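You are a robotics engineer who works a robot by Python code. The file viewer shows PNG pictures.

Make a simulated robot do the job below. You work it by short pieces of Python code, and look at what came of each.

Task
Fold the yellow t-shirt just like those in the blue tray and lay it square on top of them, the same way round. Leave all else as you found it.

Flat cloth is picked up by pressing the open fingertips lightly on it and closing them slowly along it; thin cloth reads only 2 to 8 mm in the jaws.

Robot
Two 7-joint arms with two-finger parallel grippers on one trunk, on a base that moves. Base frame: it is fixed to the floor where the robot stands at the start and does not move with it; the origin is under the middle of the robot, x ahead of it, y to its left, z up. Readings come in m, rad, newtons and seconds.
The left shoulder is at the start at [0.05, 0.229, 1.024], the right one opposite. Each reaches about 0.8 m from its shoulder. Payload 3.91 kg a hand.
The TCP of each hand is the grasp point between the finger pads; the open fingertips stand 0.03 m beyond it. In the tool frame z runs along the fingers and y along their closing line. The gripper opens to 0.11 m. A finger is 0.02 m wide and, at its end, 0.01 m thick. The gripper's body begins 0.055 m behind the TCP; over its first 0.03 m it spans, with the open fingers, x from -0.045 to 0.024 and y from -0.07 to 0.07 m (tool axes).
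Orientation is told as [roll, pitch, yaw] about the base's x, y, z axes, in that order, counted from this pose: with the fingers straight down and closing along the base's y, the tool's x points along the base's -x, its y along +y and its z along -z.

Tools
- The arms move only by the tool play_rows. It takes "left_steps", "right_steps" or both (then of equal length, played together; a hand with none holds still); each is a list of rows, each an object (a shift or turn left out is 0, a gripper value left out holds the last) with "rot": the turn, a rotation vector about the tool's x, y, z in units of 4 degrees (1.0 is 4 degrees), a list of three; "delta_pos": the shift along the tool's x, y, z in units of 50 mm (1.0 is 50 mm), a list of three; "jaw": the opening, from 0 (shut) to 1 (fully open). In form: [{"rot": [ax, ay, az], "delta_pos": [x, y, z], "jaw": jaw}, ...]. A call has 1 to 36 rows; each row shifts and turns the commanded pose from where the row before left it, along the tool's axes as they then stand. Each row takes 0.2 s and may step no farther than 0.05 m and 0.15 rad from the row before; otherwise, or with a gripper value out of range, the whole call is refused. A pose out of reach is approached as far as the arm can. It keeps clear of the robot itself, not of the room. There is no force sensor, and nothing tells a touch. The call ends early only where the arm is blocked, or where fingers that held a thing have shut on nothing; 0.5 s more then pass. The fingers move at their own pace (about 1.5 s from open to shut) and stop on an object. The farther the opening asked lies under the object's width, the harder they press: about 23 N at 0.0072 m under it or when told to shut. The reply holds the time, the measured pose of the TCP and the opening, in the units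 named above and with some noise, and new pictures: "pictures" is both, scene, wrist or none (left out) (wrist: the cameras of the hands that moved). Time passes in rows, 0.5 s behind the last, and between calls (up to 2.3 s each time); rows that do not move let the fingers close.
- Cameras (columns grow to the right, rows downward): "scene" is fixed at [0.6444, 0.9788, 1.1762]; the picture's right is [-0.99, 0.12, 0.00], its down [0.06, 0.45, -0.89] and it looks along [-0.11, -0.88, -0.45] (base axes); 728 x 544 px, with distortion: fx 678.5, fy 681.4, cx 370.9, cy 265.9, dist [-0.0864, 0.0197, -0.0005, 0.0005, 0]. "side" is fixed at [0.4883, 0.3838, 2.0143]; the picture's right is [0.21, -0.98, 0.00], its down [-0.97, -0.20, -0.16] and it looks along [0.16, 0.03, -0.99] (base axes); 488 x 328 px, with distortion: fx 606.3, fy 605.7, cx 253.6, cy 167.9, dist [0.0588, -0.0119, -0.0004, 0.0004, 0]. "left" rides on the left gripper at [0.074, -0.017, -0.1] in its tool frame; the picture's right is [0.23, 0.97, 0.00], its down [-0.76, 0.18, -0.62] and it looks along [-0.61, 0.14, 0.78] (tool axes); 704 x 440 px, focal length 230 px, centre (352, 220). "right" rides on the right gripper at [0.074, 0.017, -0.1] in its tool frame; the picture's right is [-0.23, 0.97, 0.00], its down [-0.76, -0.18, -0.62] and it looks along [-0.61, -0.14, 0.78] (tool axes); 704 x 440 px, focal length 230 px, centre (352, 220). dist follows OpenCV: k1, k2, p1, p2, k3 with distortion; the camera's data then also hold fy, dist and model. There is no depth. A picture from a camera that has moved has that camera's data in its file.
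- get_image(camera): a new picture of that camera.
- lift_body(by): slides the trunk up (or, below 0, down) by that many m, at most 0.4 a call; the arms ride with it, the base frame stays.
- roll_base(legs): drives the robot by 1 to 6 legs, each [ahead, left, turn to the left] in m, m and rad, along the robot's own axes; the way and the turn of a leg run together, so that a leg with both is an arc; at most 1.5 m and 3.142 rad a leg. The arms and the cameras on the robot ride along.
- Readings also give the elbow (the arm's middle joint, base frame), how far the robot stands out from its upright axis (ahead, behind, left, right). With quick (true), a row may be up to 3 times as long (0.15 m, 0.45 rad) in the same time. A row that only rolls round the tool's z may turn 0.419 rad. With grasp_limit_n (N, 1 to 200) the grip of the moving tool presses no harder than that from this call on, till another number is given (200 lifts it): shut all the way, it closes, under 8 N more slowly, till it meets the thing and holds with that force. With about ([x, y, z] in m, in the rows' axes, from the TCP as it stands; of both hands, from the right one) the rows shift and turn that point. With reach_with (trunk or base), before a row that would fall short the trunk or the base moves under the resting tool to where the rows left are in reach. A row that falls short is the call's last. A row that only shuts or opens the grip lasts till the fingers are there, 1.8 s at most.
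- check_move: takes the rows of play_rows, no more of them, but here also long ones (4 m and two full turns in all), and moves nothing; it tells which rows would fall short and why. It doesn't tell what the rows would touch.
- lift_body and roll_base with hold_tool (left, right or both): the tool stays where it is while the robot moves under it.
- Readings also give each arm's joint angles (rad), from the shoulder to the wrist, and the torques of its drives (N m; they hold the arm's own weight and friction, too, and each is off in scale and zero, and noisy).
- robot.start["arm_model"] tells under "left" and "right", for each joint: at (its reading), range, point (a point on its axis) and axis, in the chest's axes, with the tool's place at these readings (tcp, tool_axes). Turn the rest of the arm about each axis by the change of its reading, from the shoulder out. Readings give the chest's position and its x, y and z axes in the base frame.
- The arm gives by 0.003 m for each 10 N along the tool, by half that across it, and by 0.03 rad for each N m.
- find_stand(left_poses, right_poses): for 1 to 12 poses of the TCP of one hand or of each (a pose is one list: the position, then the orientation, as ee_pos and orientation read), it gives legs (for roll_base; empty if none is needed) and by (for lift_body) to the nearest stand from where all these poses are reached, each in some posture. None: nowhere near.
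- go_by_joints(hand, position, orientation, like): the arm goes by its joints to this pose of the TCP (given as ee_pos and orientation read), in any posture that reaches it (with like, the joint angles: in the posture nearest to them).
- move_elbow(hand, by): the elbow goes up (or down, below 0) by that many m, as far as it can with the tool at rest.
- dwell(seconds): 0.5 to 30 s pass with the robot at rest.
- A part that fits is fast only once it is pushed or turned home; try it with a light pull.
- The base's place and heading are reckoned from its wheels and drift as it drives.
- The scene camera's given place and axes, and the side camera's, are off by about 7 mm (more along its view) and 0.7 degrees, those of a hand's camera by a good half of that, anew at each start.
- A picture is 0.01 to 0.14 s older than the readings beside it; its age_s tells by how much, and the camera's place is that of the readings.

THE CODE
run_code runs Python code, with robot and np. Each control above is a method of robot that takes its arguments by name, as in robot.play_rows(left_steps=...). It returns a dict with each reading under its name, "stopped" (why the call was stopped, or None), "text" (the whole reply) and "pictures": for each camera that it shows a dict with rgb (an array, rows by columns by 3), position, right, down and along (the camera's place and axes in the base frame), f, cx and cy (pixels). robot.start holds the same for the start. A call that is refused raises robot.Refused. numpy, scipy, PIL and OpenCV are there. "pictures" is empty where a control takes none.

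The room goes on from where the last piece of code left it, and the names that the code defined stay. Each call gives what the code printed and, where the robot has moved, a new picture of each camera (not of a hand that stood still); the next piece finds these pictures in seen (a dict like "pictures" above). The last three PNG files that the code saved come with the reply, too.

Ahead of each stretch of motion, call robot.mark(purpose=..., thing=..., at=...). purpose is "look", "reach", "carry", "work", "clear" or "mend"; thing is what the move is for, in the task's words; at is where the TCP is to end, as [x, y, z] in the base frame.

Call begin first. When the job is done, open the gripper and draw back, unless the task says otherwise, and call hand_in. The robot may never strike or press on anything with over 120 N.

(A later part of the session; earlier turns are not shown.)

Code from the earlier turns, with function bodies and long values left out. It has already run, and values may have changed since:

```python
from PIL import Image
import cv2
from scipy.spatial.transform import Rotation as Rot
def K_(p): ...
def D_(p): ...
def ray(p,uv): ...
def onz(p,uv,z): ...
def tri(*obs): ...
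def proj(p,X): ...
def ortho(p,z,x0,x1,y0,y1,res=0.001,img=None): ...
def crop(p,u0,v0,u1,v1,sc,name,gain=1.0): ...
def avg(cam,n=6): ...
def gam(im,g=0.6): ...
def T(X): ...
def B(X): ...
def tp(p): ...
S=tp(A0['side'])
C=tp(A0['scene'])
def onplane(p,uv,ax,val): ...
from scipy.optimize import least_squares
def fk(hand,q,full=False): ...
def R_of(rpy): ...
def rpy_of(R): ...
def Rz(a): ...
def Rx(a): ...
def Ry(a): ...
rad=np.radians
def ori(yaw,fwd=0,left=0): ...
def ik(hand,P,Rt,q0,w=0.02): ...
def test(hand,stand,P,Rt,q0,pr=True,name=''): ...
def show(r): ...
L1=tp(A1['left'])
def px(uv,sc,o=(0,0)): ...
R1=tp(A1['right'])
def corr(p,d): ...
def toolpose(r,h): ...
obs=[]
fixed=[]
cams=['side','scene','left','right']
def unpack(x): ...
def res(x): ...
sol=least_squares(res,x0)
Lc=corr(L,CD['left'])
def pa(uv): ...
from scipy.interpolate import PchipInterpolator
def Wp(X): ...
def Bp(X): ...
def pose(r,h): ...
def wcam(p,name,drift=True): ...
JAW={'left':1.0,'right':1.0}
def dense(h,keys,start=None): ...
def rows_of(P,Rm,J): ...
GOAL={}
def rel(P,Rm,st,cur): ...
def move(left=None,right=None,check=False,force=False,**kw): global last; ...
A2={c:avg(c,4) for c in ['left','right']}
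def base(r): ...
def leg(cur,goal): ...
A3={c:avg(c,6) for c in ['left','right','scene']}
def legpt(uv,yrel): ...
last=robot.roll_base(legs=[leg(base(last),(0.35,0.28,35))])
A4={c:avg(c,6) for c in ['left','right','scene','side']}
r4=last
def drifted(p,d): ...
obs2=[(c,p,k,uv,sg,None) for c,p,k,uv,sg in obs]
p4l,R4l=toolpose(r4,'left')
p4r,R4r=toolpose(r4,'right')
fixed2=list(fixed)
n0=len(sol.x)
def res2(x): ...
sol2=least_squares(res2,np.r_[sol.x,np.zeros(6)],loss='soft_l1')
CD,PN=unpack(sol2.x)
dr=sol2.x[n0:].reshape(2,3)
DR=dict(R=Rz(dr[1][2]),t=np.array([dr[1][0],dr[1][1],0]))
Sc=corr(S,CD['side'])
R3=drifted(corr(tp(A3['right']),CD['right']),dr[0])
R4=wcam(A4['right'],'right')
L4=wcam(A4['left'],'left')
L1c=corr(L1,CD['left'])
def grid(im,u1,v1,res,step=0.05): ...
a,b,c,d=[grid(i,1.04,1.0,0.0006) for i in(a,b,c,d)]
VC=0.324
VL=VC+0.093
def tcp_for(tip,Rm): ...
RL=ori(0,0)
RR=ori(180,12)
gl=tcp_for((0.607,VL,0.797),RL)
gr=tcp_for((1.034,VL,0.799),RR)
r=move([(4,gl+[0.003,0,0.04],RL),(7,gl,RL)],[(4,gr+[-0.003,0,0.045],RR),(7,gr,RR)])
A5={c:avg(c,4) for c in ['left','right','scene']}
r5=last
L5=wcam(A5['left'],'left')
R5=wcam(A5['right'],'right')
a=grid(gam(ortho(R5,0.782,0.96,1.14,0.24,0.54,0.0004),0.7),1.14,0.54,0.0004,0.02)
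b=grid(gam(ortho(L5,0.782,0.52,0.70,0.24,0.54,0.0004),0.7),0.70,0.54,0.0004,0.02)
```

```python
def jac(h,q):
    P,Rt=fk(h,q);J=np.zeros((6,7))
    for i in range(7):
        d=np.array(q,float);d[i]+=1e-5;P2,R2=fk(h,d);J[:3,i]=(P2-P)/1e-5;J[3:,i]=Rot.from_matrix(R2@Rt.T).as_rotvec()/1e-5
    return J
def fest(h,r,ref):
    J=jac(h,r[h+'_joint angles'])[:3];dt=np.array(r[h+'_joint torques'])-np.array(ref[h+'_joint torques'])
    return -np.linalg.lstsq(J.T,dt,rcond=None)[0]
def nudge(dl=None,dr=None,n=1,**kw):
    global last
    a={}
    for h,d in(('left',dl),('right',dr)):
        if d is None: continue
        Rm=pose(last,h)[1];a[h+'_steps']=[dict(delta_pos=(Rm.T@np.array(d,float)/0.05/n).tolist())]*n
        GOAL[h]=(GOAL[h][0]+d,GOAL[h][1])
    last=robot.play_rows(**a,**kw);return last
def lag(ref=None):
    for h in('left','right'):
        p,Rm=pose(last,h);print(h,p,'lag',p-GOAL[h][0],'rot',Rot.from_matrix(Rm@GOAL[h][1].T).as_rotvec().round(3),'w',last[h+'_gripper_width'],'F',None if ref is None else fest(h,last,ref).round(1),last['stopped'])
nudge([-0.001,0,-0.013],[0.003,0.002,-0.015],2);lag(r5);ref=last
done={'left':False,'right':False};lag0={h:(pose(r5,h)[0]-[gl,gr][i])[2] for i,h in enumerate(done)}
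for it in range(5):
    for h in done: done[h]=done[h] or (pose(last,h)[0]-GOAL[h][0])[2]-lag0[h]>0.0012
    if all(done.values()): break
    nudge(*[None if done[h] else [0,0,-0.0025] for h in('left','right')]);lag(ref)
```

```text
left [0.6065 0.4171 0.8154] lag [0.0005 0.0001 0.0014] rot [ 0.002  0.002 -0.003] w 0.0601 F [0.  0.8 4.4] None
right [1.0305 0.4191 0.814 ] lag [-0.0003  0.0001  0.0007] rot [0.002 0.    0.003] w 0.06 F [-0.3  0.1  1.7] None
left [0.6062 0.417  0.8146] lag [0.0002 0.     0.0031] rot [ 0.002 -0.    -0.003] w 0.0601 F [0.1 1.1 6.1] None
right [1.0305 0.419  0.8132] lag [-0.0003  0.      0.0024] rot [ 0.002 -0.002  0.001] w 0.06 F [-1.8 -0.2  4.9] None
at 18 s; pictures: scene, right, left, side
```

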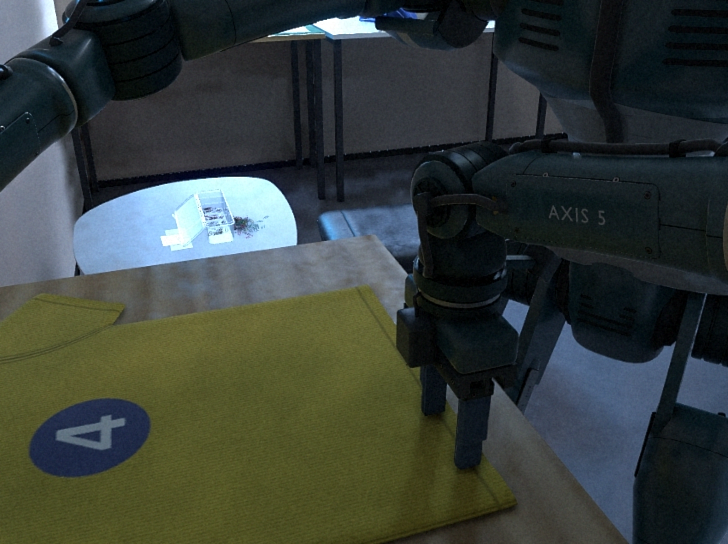

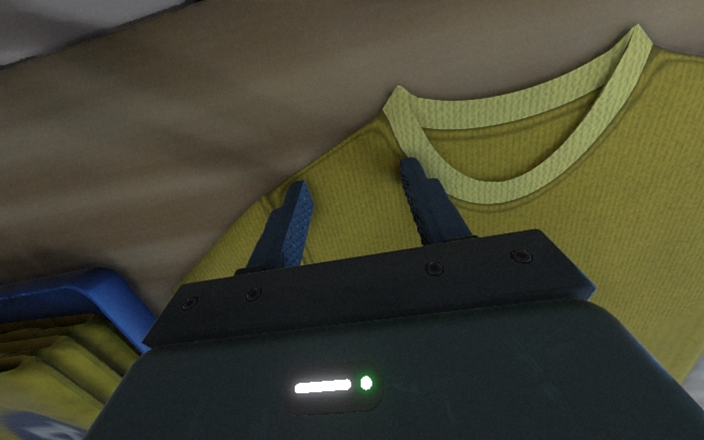

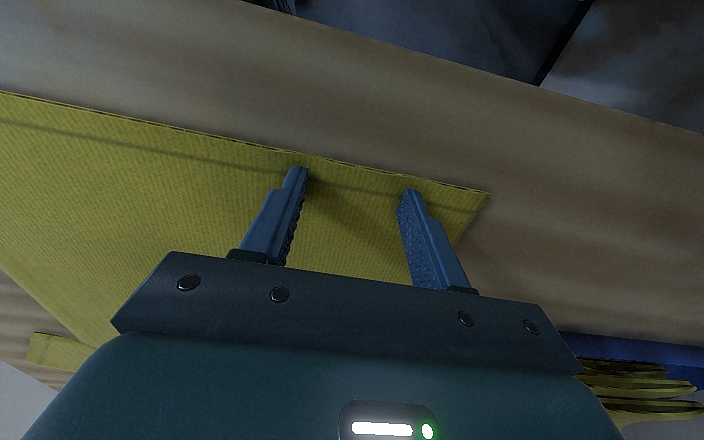

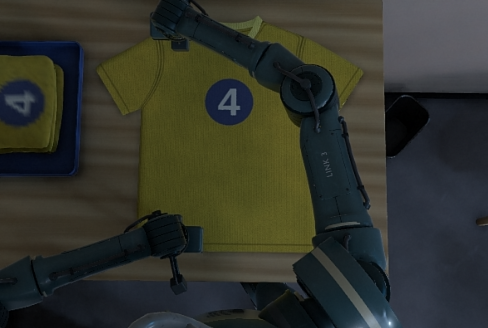

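```python
def jaws(ws,hands=('left','right'),**kw):
    global last
    last=robot.play_rows(**{h+'_steps':[dict(jaw=float(w/0.11)) for w in ws] for h in hands},**kw)
    for h in hands: JAW[h]=ws[-1]/0.11
    return last
jaws([0.054,0.048,0.042,0.036,0.030,0.024,0.018,0.012,0.0]);lag(ref);print(last['time_s'])
```

```text
left [0.6068 0.4165 0.8146] lag [ 0.0008 -0.0005  0.0031] rot [-0.003  0.    -0.001] w 0.0046 F [ 0.  -1.7  4.4] None
right [1.0308 0.4191 0.8134] lag [0.     0.0001 0.0026] rot [0.004 0.001 0.003] w 0.0061 F [-2.3  0.1  3.3] None
26.8
at 27 s; pictures: scene, right, left, side
```

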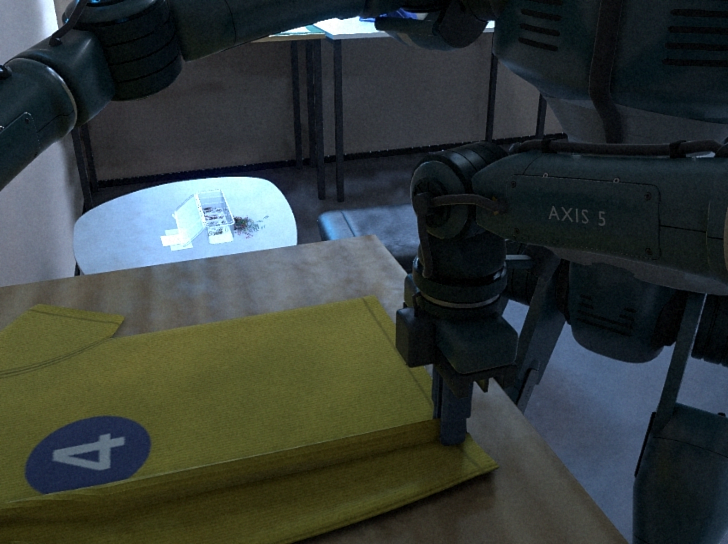

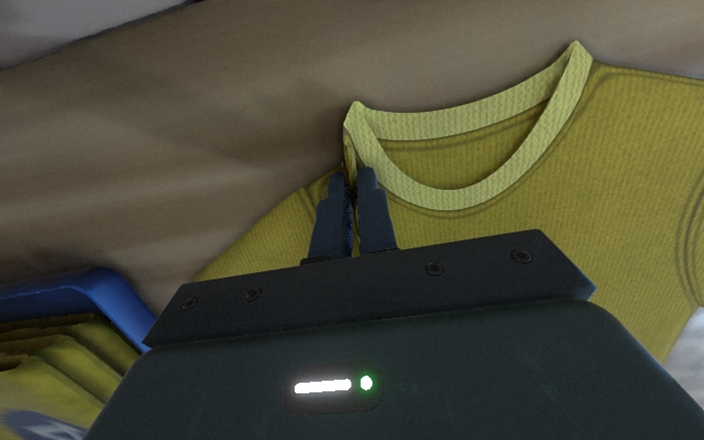

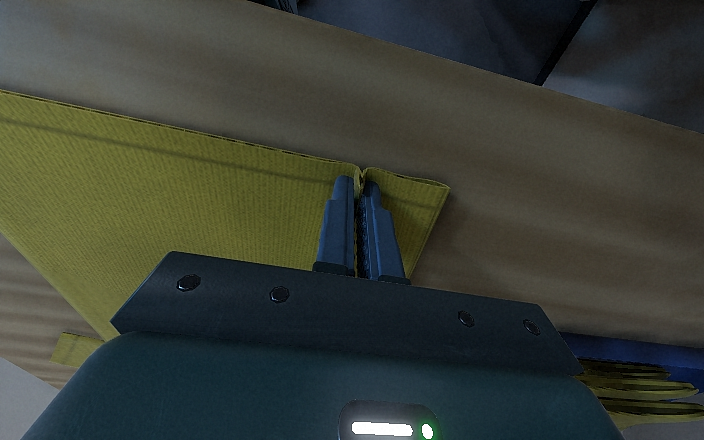

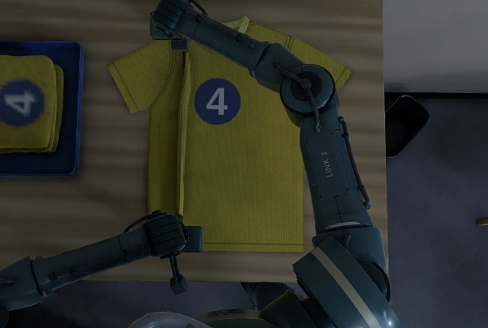

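```python
pl,Rl0=pose(last,'left');pr,Rr0=pose(last,'right')
tl=pl+0.03*Rl0[:,2];tr=pr+0.03*Rr0[:,2];SPAN=np.linalg.norm((tr-tl)[:2])+0.002;print(tl,tr,SPAN)
def pair(M,z,al,tau,span=None):
    d=Rz(rad(al))@np.array([1.,0,0])*(span or SPAN)/2;Q=Rz(rad(al))@Rx(rad(tau));c=np.array([M[0],M[1],z])
    RL_=Q@ori(0,0);RR_=Q@ori(180,12)
    return (tcp_for(c-d,RL_),RL_),(tcp_for(c+d,RR_),RR_)
def pairpath(keys,span=None):
    ks=[k[0] for k in keys];V=PchipInterpolator(ks,np.array([k[1:] for k in keys],float))(np.arange(ks[-1]+1))
    out=[]
    for i,h in enumerate(('left','right')):
        ps=[pair(v[:2],v[2],v[3],v[4],span)[i] for v in V];P=np.array([p[0] for p in ps]);Rm=np.array([p[1] for p in ps])
        P[0],Rm[0]=GOAL[h] if False else pose(last,h)
        out.append((P,Rm,np.full(len(P),JAW[h])))
    return out
M0=(tl+tr)/2
lift=[(0,M0[0],M0[1],0.785,0.3,0),(2,M0[0],M0[1],0.81,0.3,0),(5,0.825,0.42,0.89,-1,0),(10,0.82,0.45,1.04,-17,5),(15,0.80,0.52,1.15,-42,17),(18,0.785,0.555,1.18,-53.3,22)]
pL,pR=pairpath(lift)
move(pL,pR,check=True)
b=base(last);qL=np.array(last['left_joint angles']);qR=np.array(last['right_joint angles'])
for i in (5,10,15,18):
    qL=test('left',(*b,1.144),pL[0][i],pL[1][i],qL,name=i);qR=test('right',(*b,1.144),pR[0][i],pR[1][i],qR,name=i)
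for k in [((0.9,0.345),1.18,-90,22),((1.04,0.345),1.15,-90,35),((0.88,0.345),0.98,-90,40),((0.76,0.345),0.86,-90,45),((0.68,0.345),0.795,-90,45)]:
    a_,b_=pair(*k);qL=test('left',(0.385,0.33,0,1.22),*a_,qL,name=k[1]);qR=test('right',(0.385,0.33,0,1.22),*b_,qR,name=k[1])
```

```text
[0.6068 0.4164 0.7846] [1.037  0.4192 0.784 ] 0.43214587741387606
CHECK: every row is in reach
5 left [ 1.55  0.14 -1.67  1.99  1.51 -1.49  1.19] err 0.000 0.00 elbow [0.49 0.7  1.14]
5 right [ 1.54  0.58 -1.65  1.    1.41 -1.38 -2.04] err 0.000 0.00 elbow [0.83 0.17 1.13]
10 left [ 1.82  0.34 -1.44  1.95  1.81 -1.73  0.69] err 0.000 0.00 elbow [0.43 0.73 1.22]
10 right [ 1.79  0.69 -1.58  1.16  1.48 -1.63 -1.74] err 0.000 0.00 elbow [0.83 0.13 1.2 ]
15 left [ 2.01  0.58 -1.42  1.73  1.71 -1.83 -0.22] err 0.000 0.00 elbow [0.35 0.76 1.26]
15 right [ 2.01  0.78 -1.53  1.47  1.52 -1.78 -1.08] err 0.000 0.00 elbow [0.82 0.09 1.24]
18 left [ 2.04  0.66 -1.44  1.59  1.64 -1.75 -0.62] err 0.000 0.00 elbow [0.33 0.77 1.26]
18 right [ 2.11  0.75 -1.56  1.61  1.55 -1.84 -0.73] err 0.000 0.00 elbow [0.81 0.09 1.27]
1.18 left [ 1.93  0.87 -1.51  1.78  1.56 -1.61 -0.67] err 0.000 0.00 elbow [0.64 0.78 1.3 ]
1.18 right [ 2.01  0.68 -1.63  1.75  1.51 -1.72 -0.51] err 0.000 0.00 elbow [ 0.67 -0.08  1.33]
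1.15 left [ 1.8   0.69 -1.57  1.41  1.31 -1.28 -0.82] err 0.000 0.00 elbow [0.68 0.74 1.28]
1.15 right [ 1.88  0.52 -1.72  1.37  1.23 -1.4  -0.63] err 0.000 0.00 elbow [ 0.7  -0.03  1.3 ]
0.98 left [ 1.44  1.08 -1.69  2.2   0.7  -1.18 -0.24] err 0.000 0.00 elbow [0.6  0.82 1.2 ]
0.98 right [ 1.59  0.8  -1.86  2.15  0.7  -1.48  0.  ] err 0.000 0.00 elbow [ 0.67 -0.11  1.22]
0.86 left [ 0.98  1.14 -1.88  2.37 -0.1  -1.23  0.16] err 0.000 0.00 elbow [0.55 0.83 1.13]
0.86 right [ 1.18  0.77 -2.09  2.32  0.09 -1.67  0.37] err 0.000 0.00 elbow [ 0.65 -0.1   1.12]
0.795 left [ 0.69  1.1  -1.98  2.31 -0.48 -1.3   0.34] err 0.000 0.00 elbow [0.53 0.83 1.09]
0.795 right [ 0.89  0.72 -2.19  2.26 -0.2  -1.77  0.48] err 0.000 0.00 elbow [ 0.62 -0.09  1.06]
at 27 s; pictures: scene, side
```

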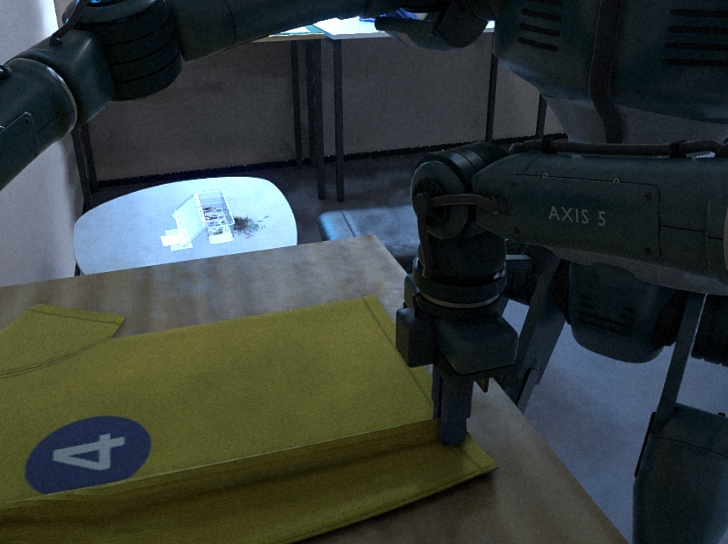

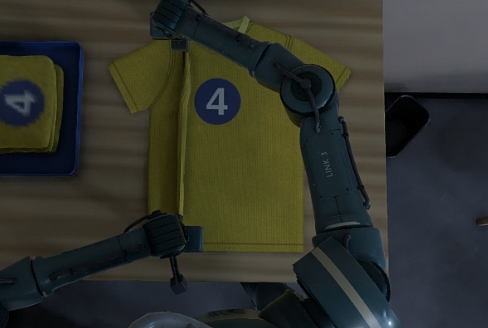

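```python
def pairpath(keys,span=None):
    ks=[k[0] for k in keys];V=PchipInterpolator(ks,np.array([k[1:] for k in keys],float))(np.arange(ks[-1]+1))
    out=[]
    for i,h in enumerate(('left','right')):
        ps=[pair(v[:2],v[2],v[3],v[4],span)[i] for v in V];P=np.array([p[0] for p in ps]);Rm=np.array([p[1] for p in ps])
        P[0],Rm[0]=GOAL[h]
        out.append((P,Rm,np.full(len(P),JAW[h])))
    return out
lift=[(0,M0[0],M0[1],0.782,0.3,0),(2,M0[0],M0[1],0.805,0.3,0),(5,0.825,0.42,0.88,-1,0),(10,0.822,0.44,1.01,-17,5),(15,0.81,0.50,1.095,-42,17),(18,0.80,0.53,1.115,-53.3,22)]
pL,pR=pairpath(lift)
robot.mark(purpose='work',thing='yellow t-shirt',at=Bp(pL[0][-1]).tolist())
move(pL,pR)
last=robot.lift_body(by=0.07);show(last)
```

```text
left at [0.6623 0.6973 1.1431] err [0.0005 0.0008 0.0003] rot [ 0.    -0.    -0.005] w 0.0045 q [ 1.89  0.64 -1.42  1.72  1.53 -1.69 -0.5 ] elb [0.35 0.78 1.23]
right at [0.916  0.3556 1.142 ] err [-0.0006  0.0004 -0.0002] rot [ 0.001 -0.002 -0.002] w 0.0053 q [ 1.94  0.89 -1.5   1.77  1.43 -1.79 -0.71] elb [0.82 0.06 1.22]
t 30.9 stopped None chest z 1.1433
t 33.4 stopped the arm was blocked; the commanded pose is now the measured one
left T [0.6766 0.6874 1.2016] z-axis [ 0.307  0.215 -0.927] y-axis [0.762 0.528 0.375] w 0.0045 
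   q [1.894, 0.644, -1.433, 1.73, 1.539, -1.679, -0.494] tau [17.89, 0.33, 5.99, -1.06, -0.55, 0.04, 0.12] elb [0.36 0.78 1.29]
right T [0.9196 0.3396 1.2012] z-axis [ 0.42   0.04  -0.906] y-axis [-0.759 -0.532 -0.376] w 0.0053 
   q [1.937, 0.888, -1.504, 1.768, 1.435, -1.784, -0.71] tau [12.46, -1.84, 5.9, -1.12, -0.7, 0.0, 0.01] elb [0.81 0.05 1.28]
base T [0.3489 0.2809] psi 34.95 chest [0.3489 0.2807 1.204 ] [0.54, 0.3, 0.46, 0.52]
at 33 s; pictures: scene, right, left, side
```

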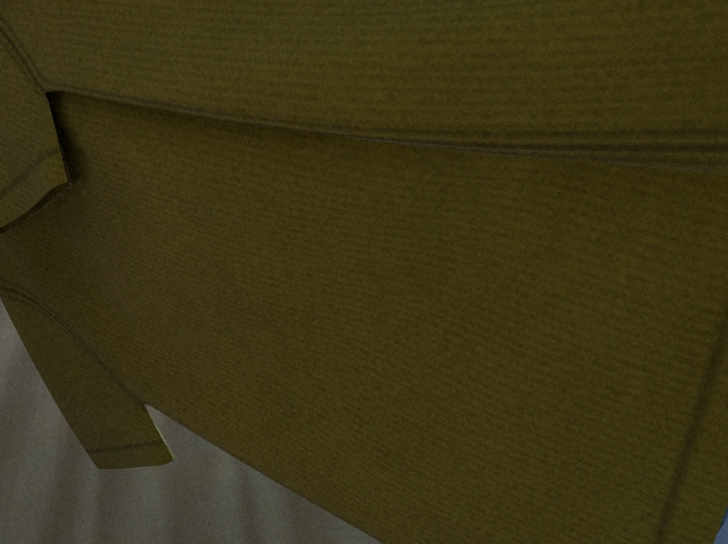

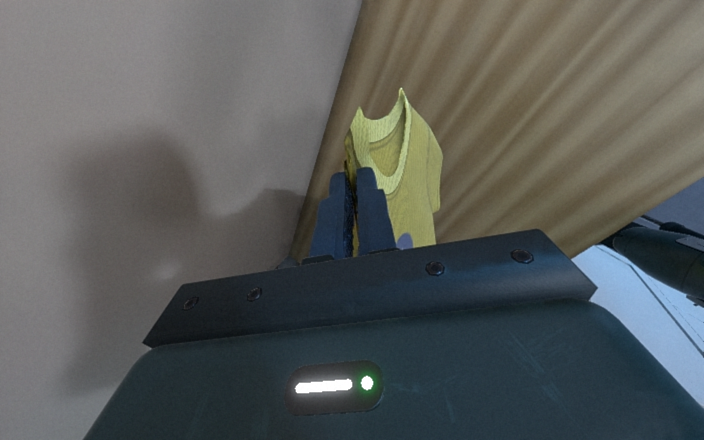

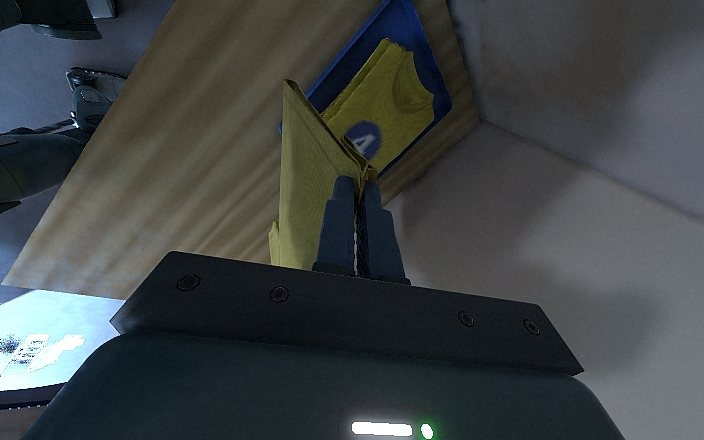

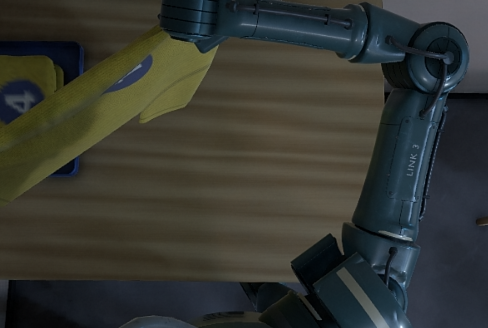

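```python
print(last['text'])
A6={c:avg(c,6) for c in ['left','right','side']};r6=last
L6=wcam(A6['left'],'left');R6=wcam(A6['right'],'right');S6=wcam(A6['side'],'side')
Image.fromarray(gam(A6['left']['f32'][0:300,0:240],0.55)).resize((960,1200),Image.BICUBIC).save('a.png')
Image.fromarray(gam(A6['right']['f32'][150:400,520:704],0.6)).resize((184*5,250*5),Image.BICUBIC).save('b.png')
Image.fromarray(gam(A6['side']['f32'][200:328,100:460],0.5)).resize((360*4,128*4),Image.BICUBIC).save('c.png')
```

```text
time_s: 33.4
left_ee_pos: [0.5282, 0.8071, 1.2016]
left_orientation: [0.384, 0.002, -0.766]
left_gripper_width: 0.0045
left_joint angles: [1.894, 0.644, -1.433, 1.73, 1.539, -1.679, -0.494]
left_joint torques: [17.89, 0.33, 5.99, -1.06, -0.55, 0.04, 0.12]
left_elbow: [0.2029, 0.834, 1.289]
right_ee_pos: [0.8348, 0.5139, 1.2012]
right_orientation: [-0.393, 0.194, 2.3]
right_gripper_width: 0.0053
right_joint angles: [1.937, 0.888, -1.504, 1.768, 1.435, -1.784, -0.71]
right_joint torques: [12.46, -1.84, 5.9, -1.12, -0.7, 0.0, 0.01]
right_elbow: [0.7881, 0.2061, 1.2811]
trunk travel left (down, up): [-0.424, 0.079]
robot x, y, heading: [0.2868, 0.344, 0.808]
stands out: [0.54, 0.3, 0.46, 0.52]
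chest position: [0.2869, 0.3439, 1.204]
chest axes: [[0.6915, 0.7224, 0.0002], [-0.7224, 0.6915, -0.0001], [-0.0002, -0.0001, 1.0]]
stopped: the arm was blocked; the commanded pose is now the measured one
at 34 s; pictures: a.png, b.png, c.png
```

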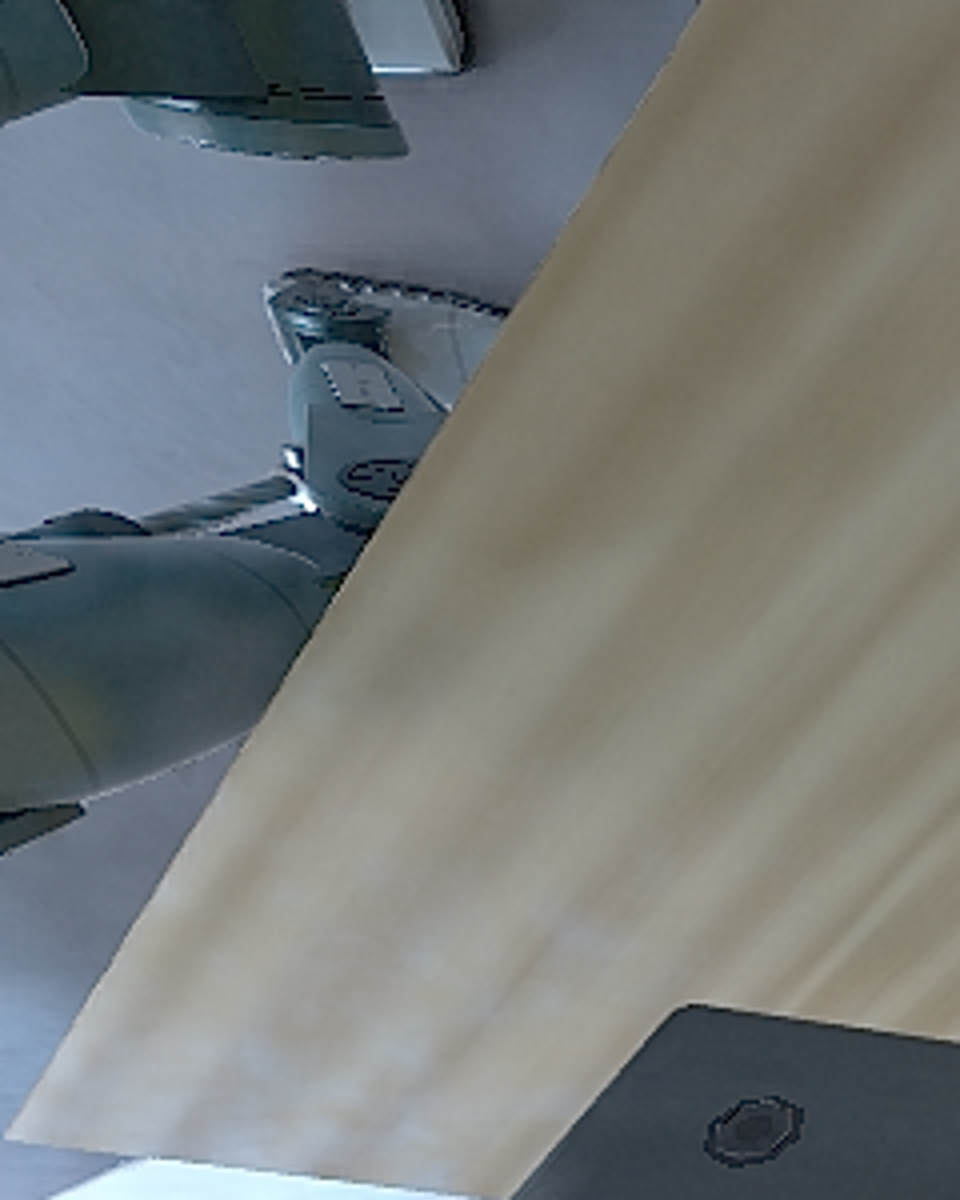

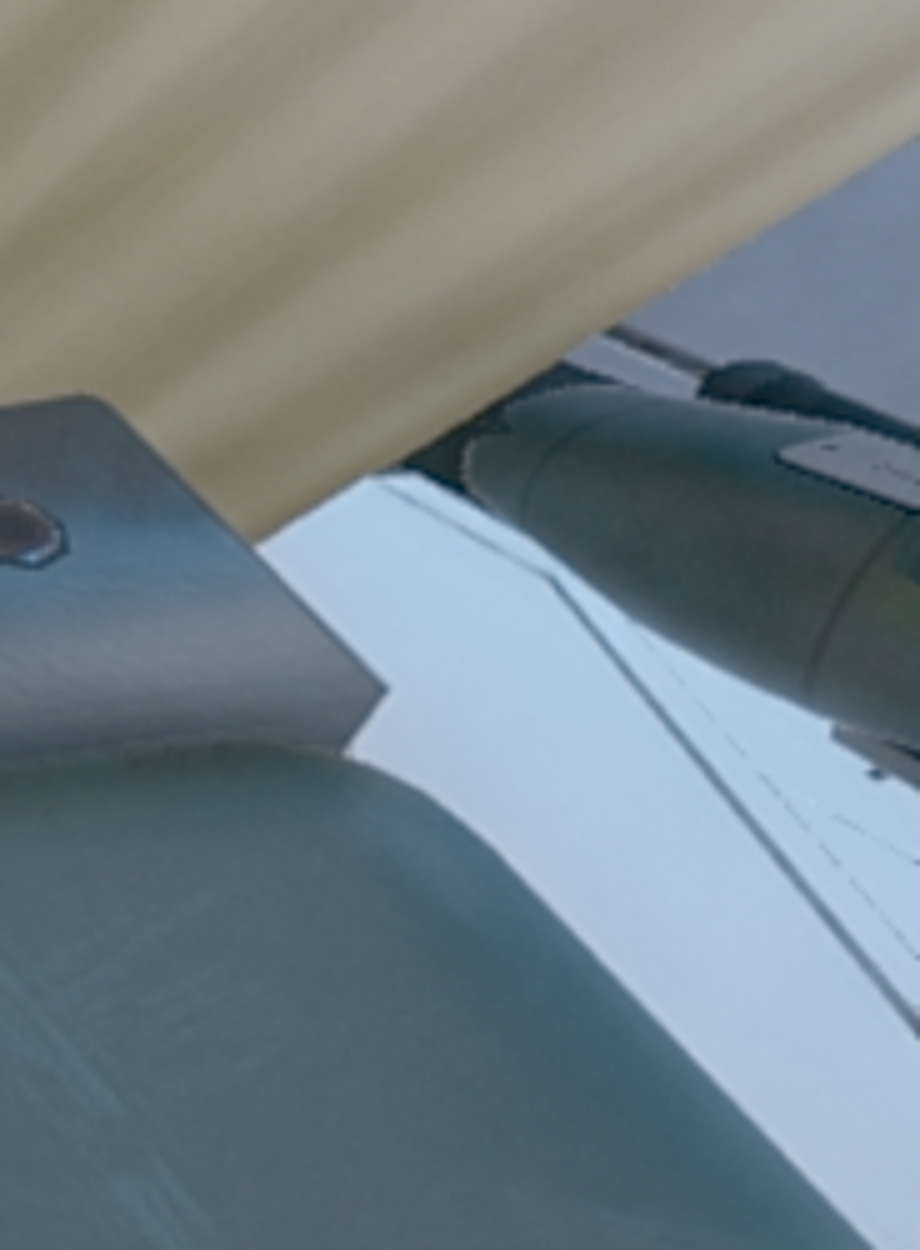

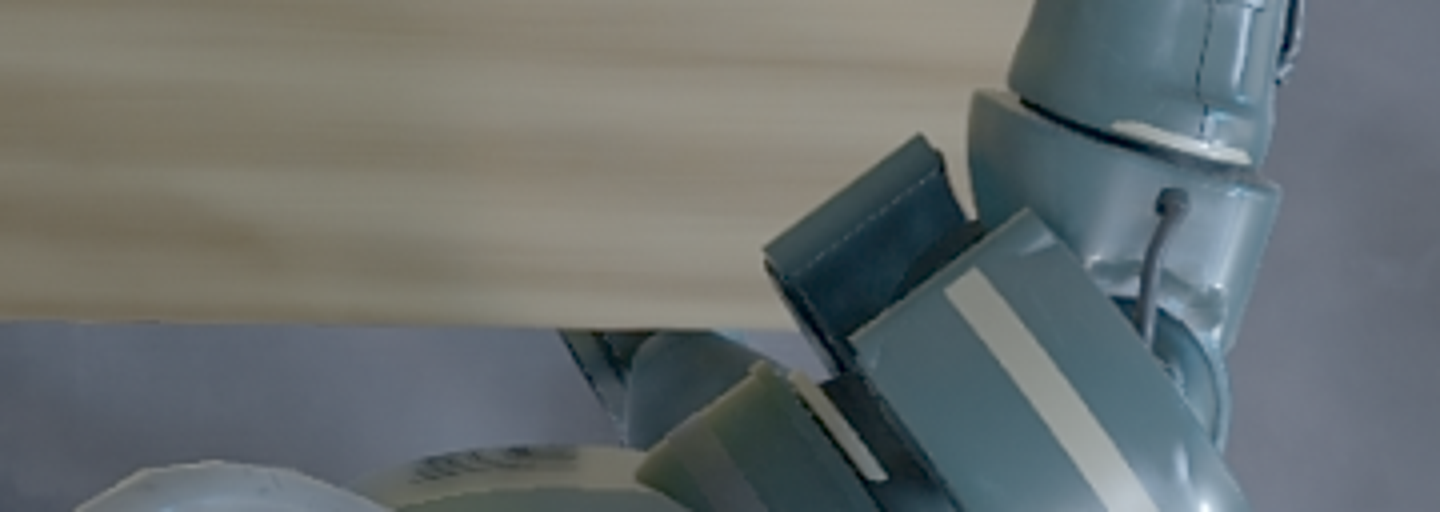

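```python
def wallview(p,vv=1.04,res=0.003):
    us=np.arange(-0.3,1.2,res);zs=np.arange(1.9,0.4,-res);Z,U=np.meshgrid(zs,us,indexing='ij')
    P=np.stack([U.ravel(),np.full(U.size,vv),Z.ravel()],1)
    uv=proj(p,P).reshape(U.shape+(2,)).astype(np.float32);uv[(((P-p['position'])@p['along'])<0.01).reshape(U.shape)]=-100
    return grid(gam(cv2.remap(p['rgb'],uv[...,0],uv[...,1],cv2.INTER_LINEAR),0.7)[:,::-1],1.9,1.2,res,0.2)[:500,:500]
L2c=corr(tp(A2['left']),CD['left']);R2c=corr(tp(A2['right']),CD['right'])
ims=[wallview(p) for p in (L1c,Lc,L6,R6,R2c,corr(R1,CD['right']))]
Image.fromarray(np.vstack([np.hstack(ims[:3]),np.hstack(ims[3:])])).save('a.png')
print(pose(last,'left'),pose(last,'right'),GOAL)
for h in('left','right'):
    b=base(last);pts_=fk(h,last[h+'_joint angles'],True)[2];print(h,(pts_@Rz(rad(b[2])).T+[b[0],b[1],1.204]).round(3))
```

```text
(array([0.6624, 0.6968, 1.2016]), array([[-0.5952,  0.7455,  0.2999],
       [ 0.8036,  0.5513,  0.2245],
       [ 0.002 ,  0.3746, -0.9272]])) (array([0.9159, 0.3566, 1.2012]), array([[ 0.5228, -0.7424,  0.419 ],
       [-0.8303, -0.5547,  0.0534],
       [ 0.1928, -0.3758, -0.9064]])) {'left': (array([0.6619, 0.6965, 1.1428]), array([[-0.5976,  0.7434,  0.3004],
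       [ 0.8018,  0.5541,  0.2239],
       [ 0.    ,  0.3746, -0.9272]])), 'right': (array([0.9166, 0.3552, 1.1422]), array([[ 0.5221, -0.7434,  0.418 ],
       [-0.8308, -0.5541,  0.0523],
       [ 0.1928, -0.3746, -0.9069]]))}
left [[0.289 0.442 1.204]
 [0.25  0.494 1.204]
 [0.274 0.581 1.228]
 [0.345 0.777 1.289]
 [0.434 0.75  1.322]
 [0.605 0.654 1.378]
 [0.622 0.666 1.327]]
right [[0.486 0.178 1.204]
 [0.524 0.127 1.204]
 [0.611 0.102 1.225]
 [0.818 0.062 1.281]
 [0.837 0.152 1.314]
 [0.836 0.347 1.373]
 [0.859 0.35  1.323]]
at 34 s; pictures: a.png
```

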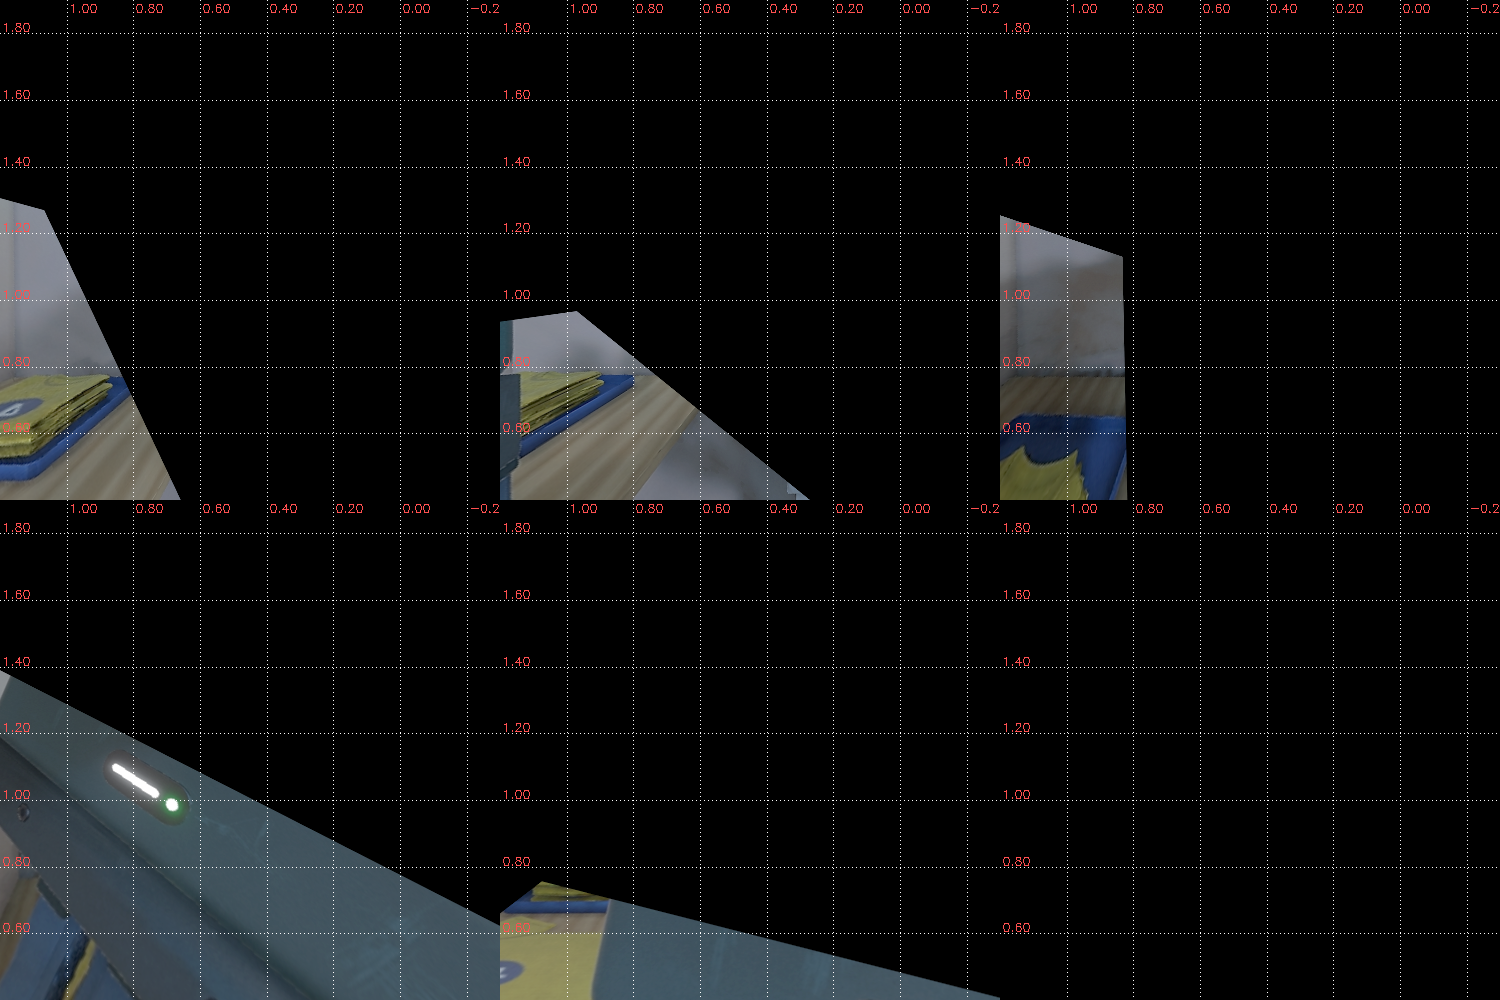

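```python
robot.mark(purpose='mend',thing='yellow t-shirt',at=last['left_ee_pos'])
last=robot.move_elbow(hand='left',by=-0.05);show(last)
if last['stopped'] is None:
    robot.mark(purpose='work',thing='yellow t-shirt',at=Bp((0.89,0.55,1.2)).tolist())
    last=robot.roll_base(legs=[leg(base(last),(0.38,0.315,0))]);show(last)
print(base(last),pose(last,'left')[0],pose(last,'right')[0])
```

```text
t 35.0 stopped None
left T [0.6765 0.688  1.2015] z-axis [ 0.307  0.215 -0.927] y-axis [0.762 0.528 0.375] w 0.0045 
   q [1.677, 0.595, -1.141, 1.73, 1.377, -1.868, -0.517] tau [19.75, 0.12, 5.58, -0.43, -0.46, 0.04, 0.15] elb [0.39 0.78 1.24]
right T [0.9197 0.3397 1.201 ] z-axis [ 0.42   0.04  -0.906] y-axis [-0.759 -0.532 -0.376] w 0.0053 
   q [1.939, 0.888, -1.504, 1.768, 1.435, -1.784, -0.712] tau [12.75, -1.76, 6.31, -1.19, -0.56, -0.1, -0.07] elb [0.81 0.05 1.28]
base T [0.3487 0.2808] psi 34.95 chest [0.3491 0.2808 1.2038] [0.54, 0.3, 0.46, 0.52]
t 37.2 stopped None
left T [0.884  0.4595 1.2017] z-axis [ 0.375 -0.001 -0.927] y-axis [ 0.927 -0.004  0.375] w 0.0045 
   q [1.679, 0.592, -1.145, 1.728, 1.379, -1.868, -0.515] tau [18.44, 0.74, 5.91, -0.26, -0.49, 0.03, 0.12] elb [0.7  0.7  1.24]
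right T [0.8834 0.0354 1.2011] z-axis [ 0.369 -0.208 -0.906] y-axis [-0.926 -0.    -0.378] w 0.0053 
   q [1.939, 0.888, -1.504, 1.768, 1.435, -1.784, -0.712] tau [13.01, -2.5, 5.98, -1.95, -0.63, -0.05, -0.03] elb [ 0.63 -0.14  1.28]
base T [0.3849 0.311 ] psi -0.23 chest [0.3823 0.3148 1.2038] [0.54, 0.3, 0.46, 0.52]
(np.float64(0.38231687962481953), np.float64(0.31154183527382967), np.float64(1.53265810979488)) [0.8766 0.4753 1.2017] [0.8891 0.0514 1.2011]
at 37 s; pictures: scene, right, left, side
```

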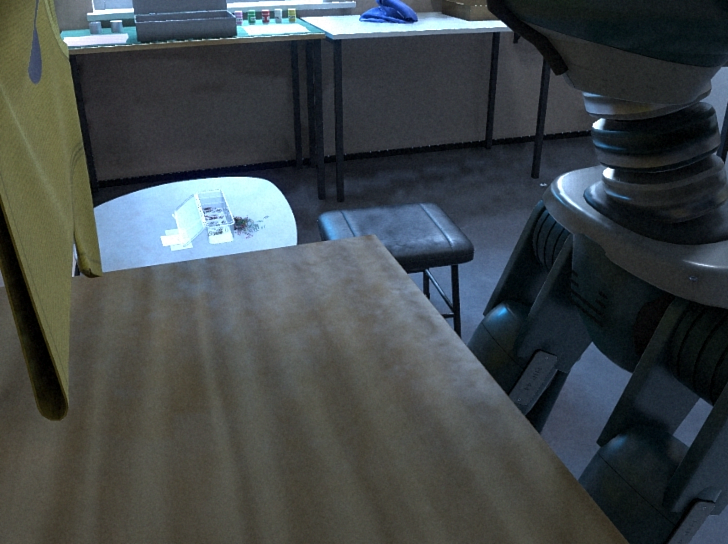

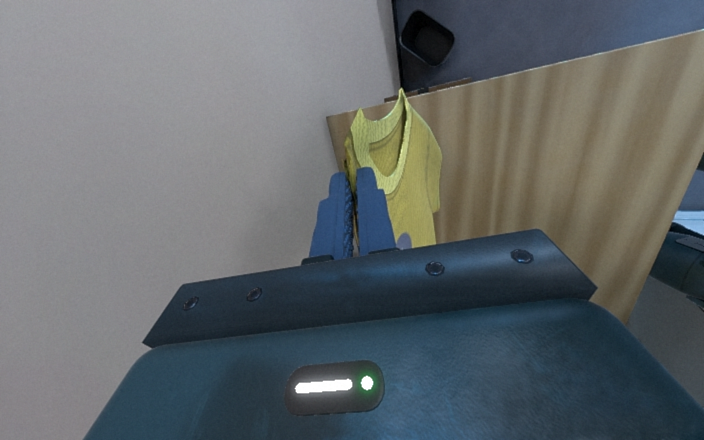

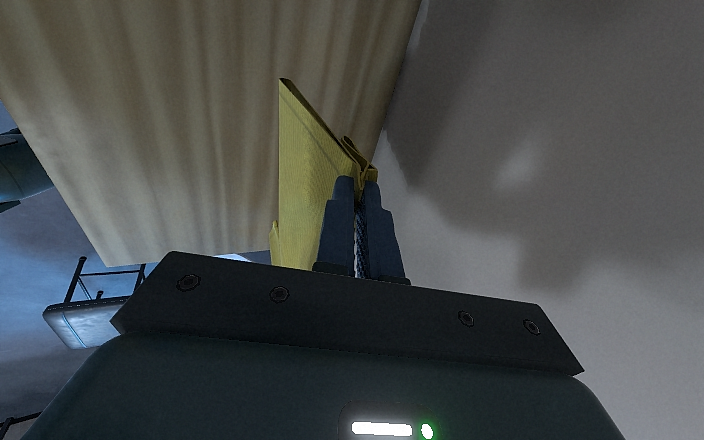

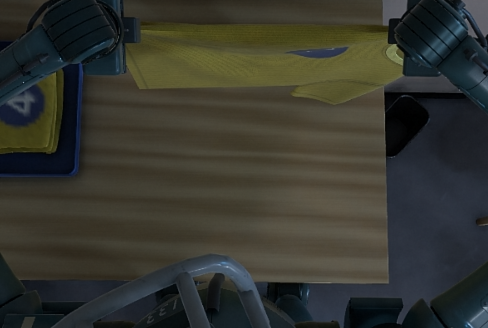

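```python
A7={c:avg(c,6) for c in ['left','right','side','scene']};r7=last
Image.fromarray(gam(A7['left']['f32'][60:280,250:430],0.55)).resize((900,1100),Image.BICUBIC).save('a.png')
Image.fromarray(gam(A7['right']['f32'],0.7)).resize((1408,880),Image.BICUBIC).save('b.png')
Image.fromarray(gam(A7['left']['f32'],0.6)).resize((1408,880),Image.BICUBIC).save('c.png')
```

```text
at 39 s; pictures: a.png, b.png, c.png
```

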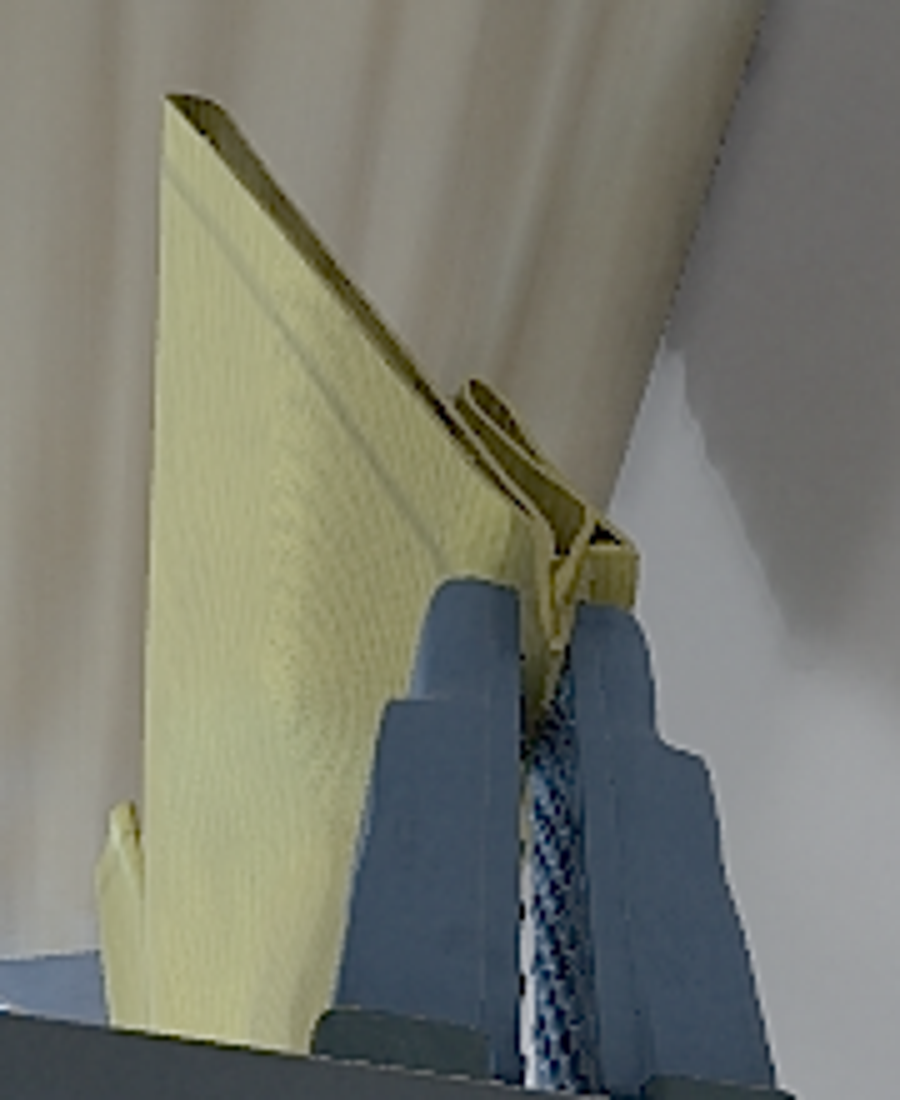

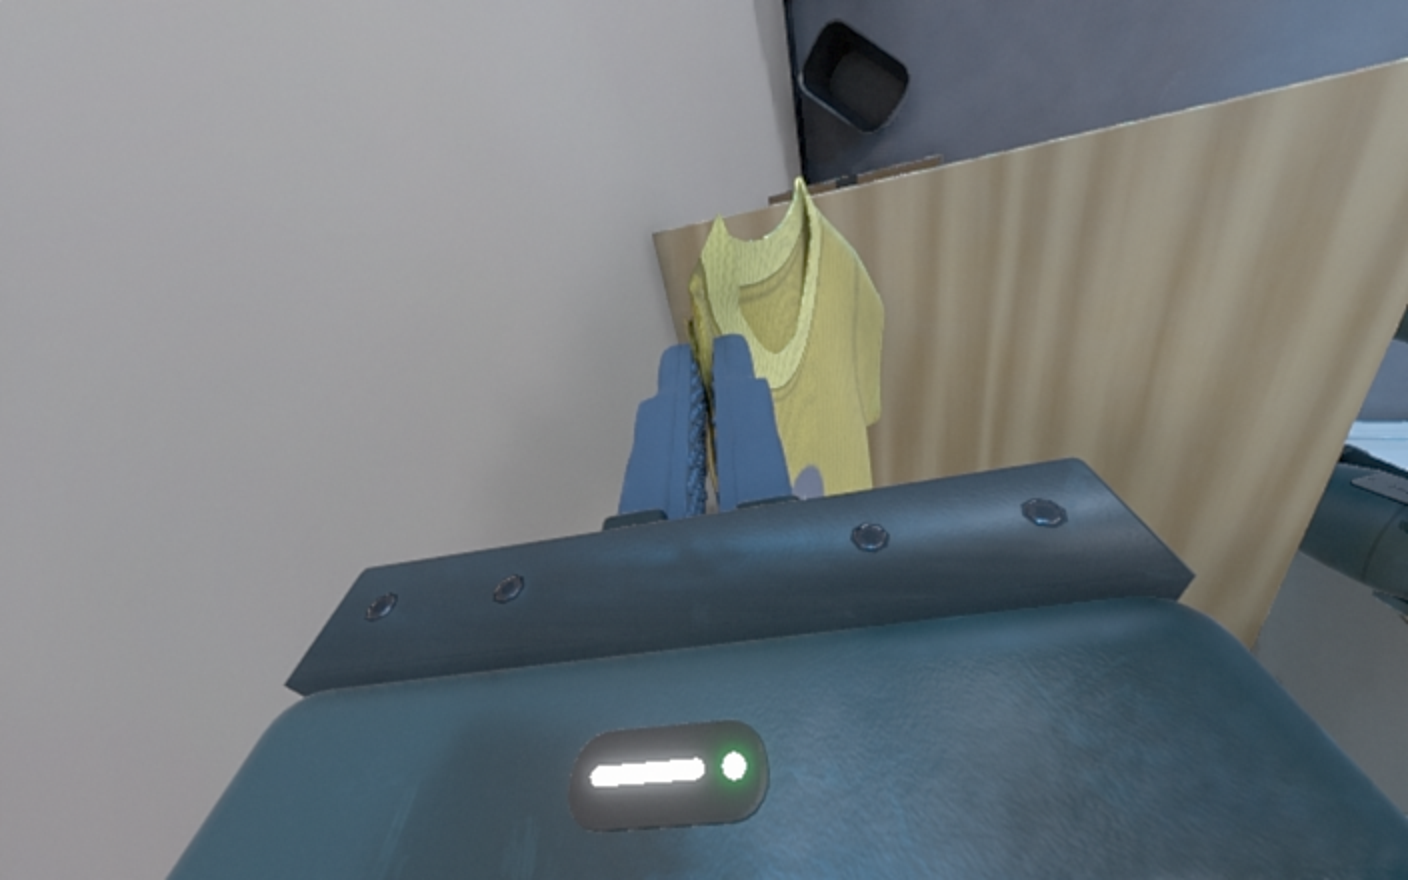

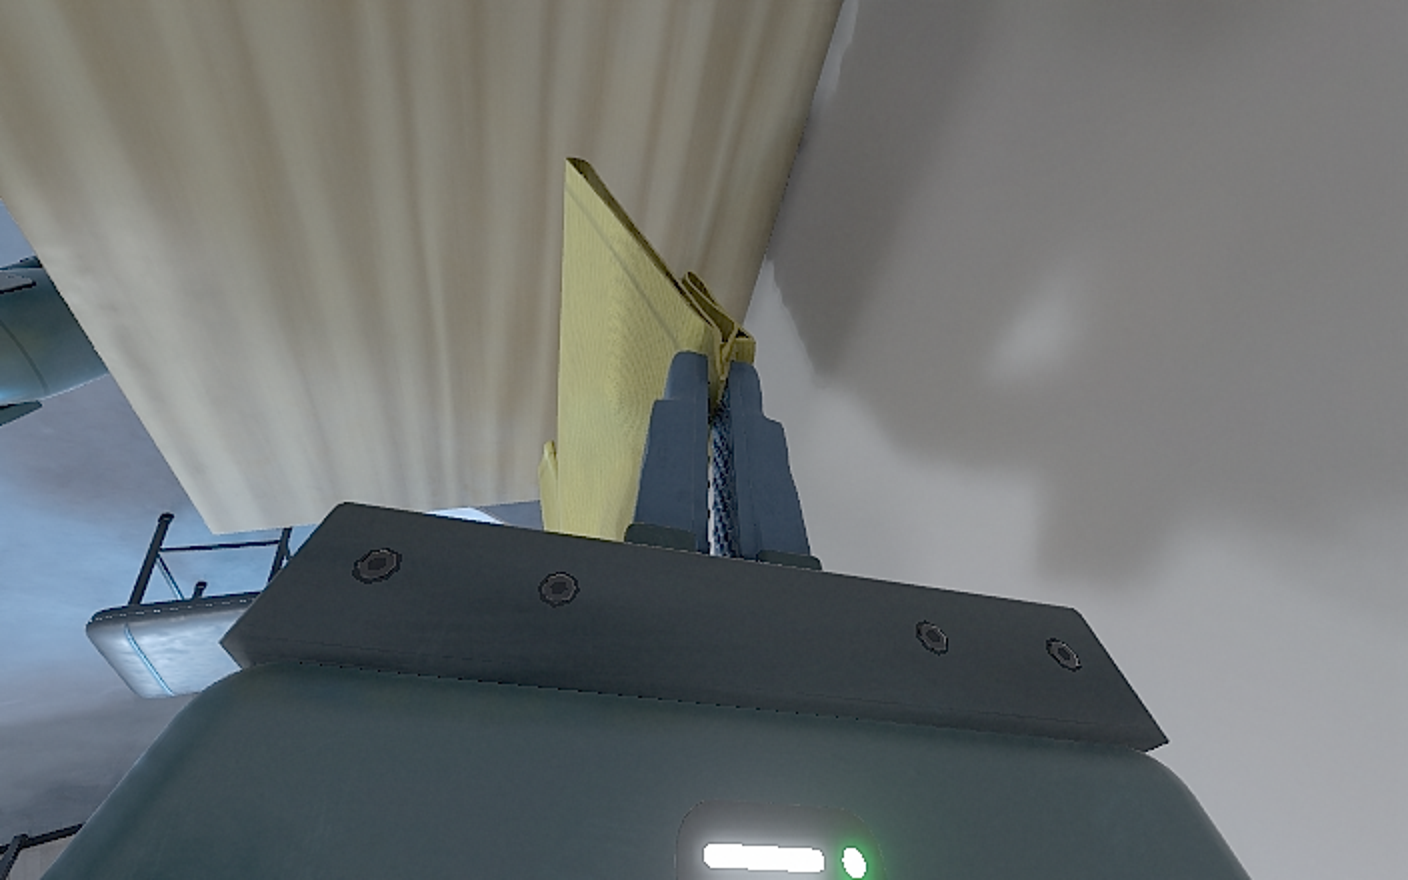

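```python
ZT=0.7795
e1,e2,e3=[onz(Sc,uv,ZT) for uv in((0,279),(388.3,283),(382.3,0))];print(e1,e2,e3)
Cc=corr(C,CD['scene']);print([onz(Cc,uv,ZT) for uv in((628,543),px((748,470),2),(0,287))])
print('far',onz(R4,px((0,214),2),ZT),onz(R4,px((720,8),2),ZT))
def fitdrift(ed):
    global DR
    Ps=[(onz(corr(tp(p),CD[h]),uv,ZT),kind) for h,p,uv,kind in ed]
    def f(d):
        o=[]
        for P,kind in Ps:
            q=Rz(d[2])@P+[d[0],d[1],0]
            if 'n' in kind:o.append(q[0]-(e2[0]+(e1[0]-e2[0])*(q[1]-e2[1])/(e1[1]-e2[1])))
            if 'r' in kind:o.append(q[1]-(e2[1]+(e3[1]-e2[1])*(q[0]-e2[0])/(e3[0]-e2[0])))
            if 'f' in kind:o.append(q[0]-1.131)
        return np.array(o)
    so=least_squares(f,[0,0,0]);print('drift',so.x,'res',so.fun);return so.x
ed=[('left',A7['left'],px(uv,2),k) for uv,k in[((213,533),'nr'),((0,198),'n'),((105,372),'n'),((540,499),'r'),((843,0),'f'),((766,260),'f')]]+[('right',A7['right'],px(uv,2),k) for uv,k in[((653,234),'rf'),((1400,60),'r'),((1100,128),'r'),((1400,325),'n'),((1256,645),'n')]]
d=fitdrift(ed);DR=dict(R=Rz(d[2]),t=np.array([d[0],d[1],0]))
print(base(last),pose(last,'left'),pose(last,'right'))
L7=wcam(A7['left'],'left');R7=wcam(A7['right'],'right');S7=wcam(A7['side'],'side');C7=wcam(A7['scene'],'scene')
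print('hem corner',tri((S7,(139,89)),(C7,(58,419)),(L7,px((570,158),2))))
print('sleeve tip',tri((S7,(333,104)),(C7,(97,277))))
```

```text
[0.528  0.7662 0.7795] [0.527  0.0035 0.7795] [1.1195 0.0023 0.7795]
[array([0.5284, 0.562 , 0.7795]), array([0.5281, 0.0039, 0.7795]), array([1.0087, 0.0065, 0.7795])]
far [1.1402 0.8881 0.7795] [1.1425 0.3873 0.7795]
drift [-0.0059 -0.0146  0.0202] res [ 0.0066  0.0041 -0.0001 -0.0008  0.0039  0.0122  0.0175  0.0017 -0.0016
 -0.0052 -0.0046 -0.0138 -0.02  ]
(np.float64(0.37260238959311676), np.float64(0.3040445596235031), np.float64(0.9262434114242496)) (array([0.8686, 0.4626, 1.2017]), array([[-0.016 ,  0.9271,  0.3746],
       [ 0.9999,  0.0144,  0.0069],
       [ 0.001 ,  0.3746, -0.9272]])) (array([0.8766, 0.0386, 1.2011]), array([[-0.0585, -0.9258,  0.3735],
       [-0.9795, -0.019 , -0.2006],
       [ 0.1928, -0.3776, -0.9057]]))
hem corner (array([0.8796, 0.4829, 0.923 ]), [0.0043, 0.0029, 0.0024])
sleeve tip (array([0.8812, 0.115 , 0.8267]), [0.0032, 0.0032])
at 39 s; pictures: none, as the robot has not moved
```

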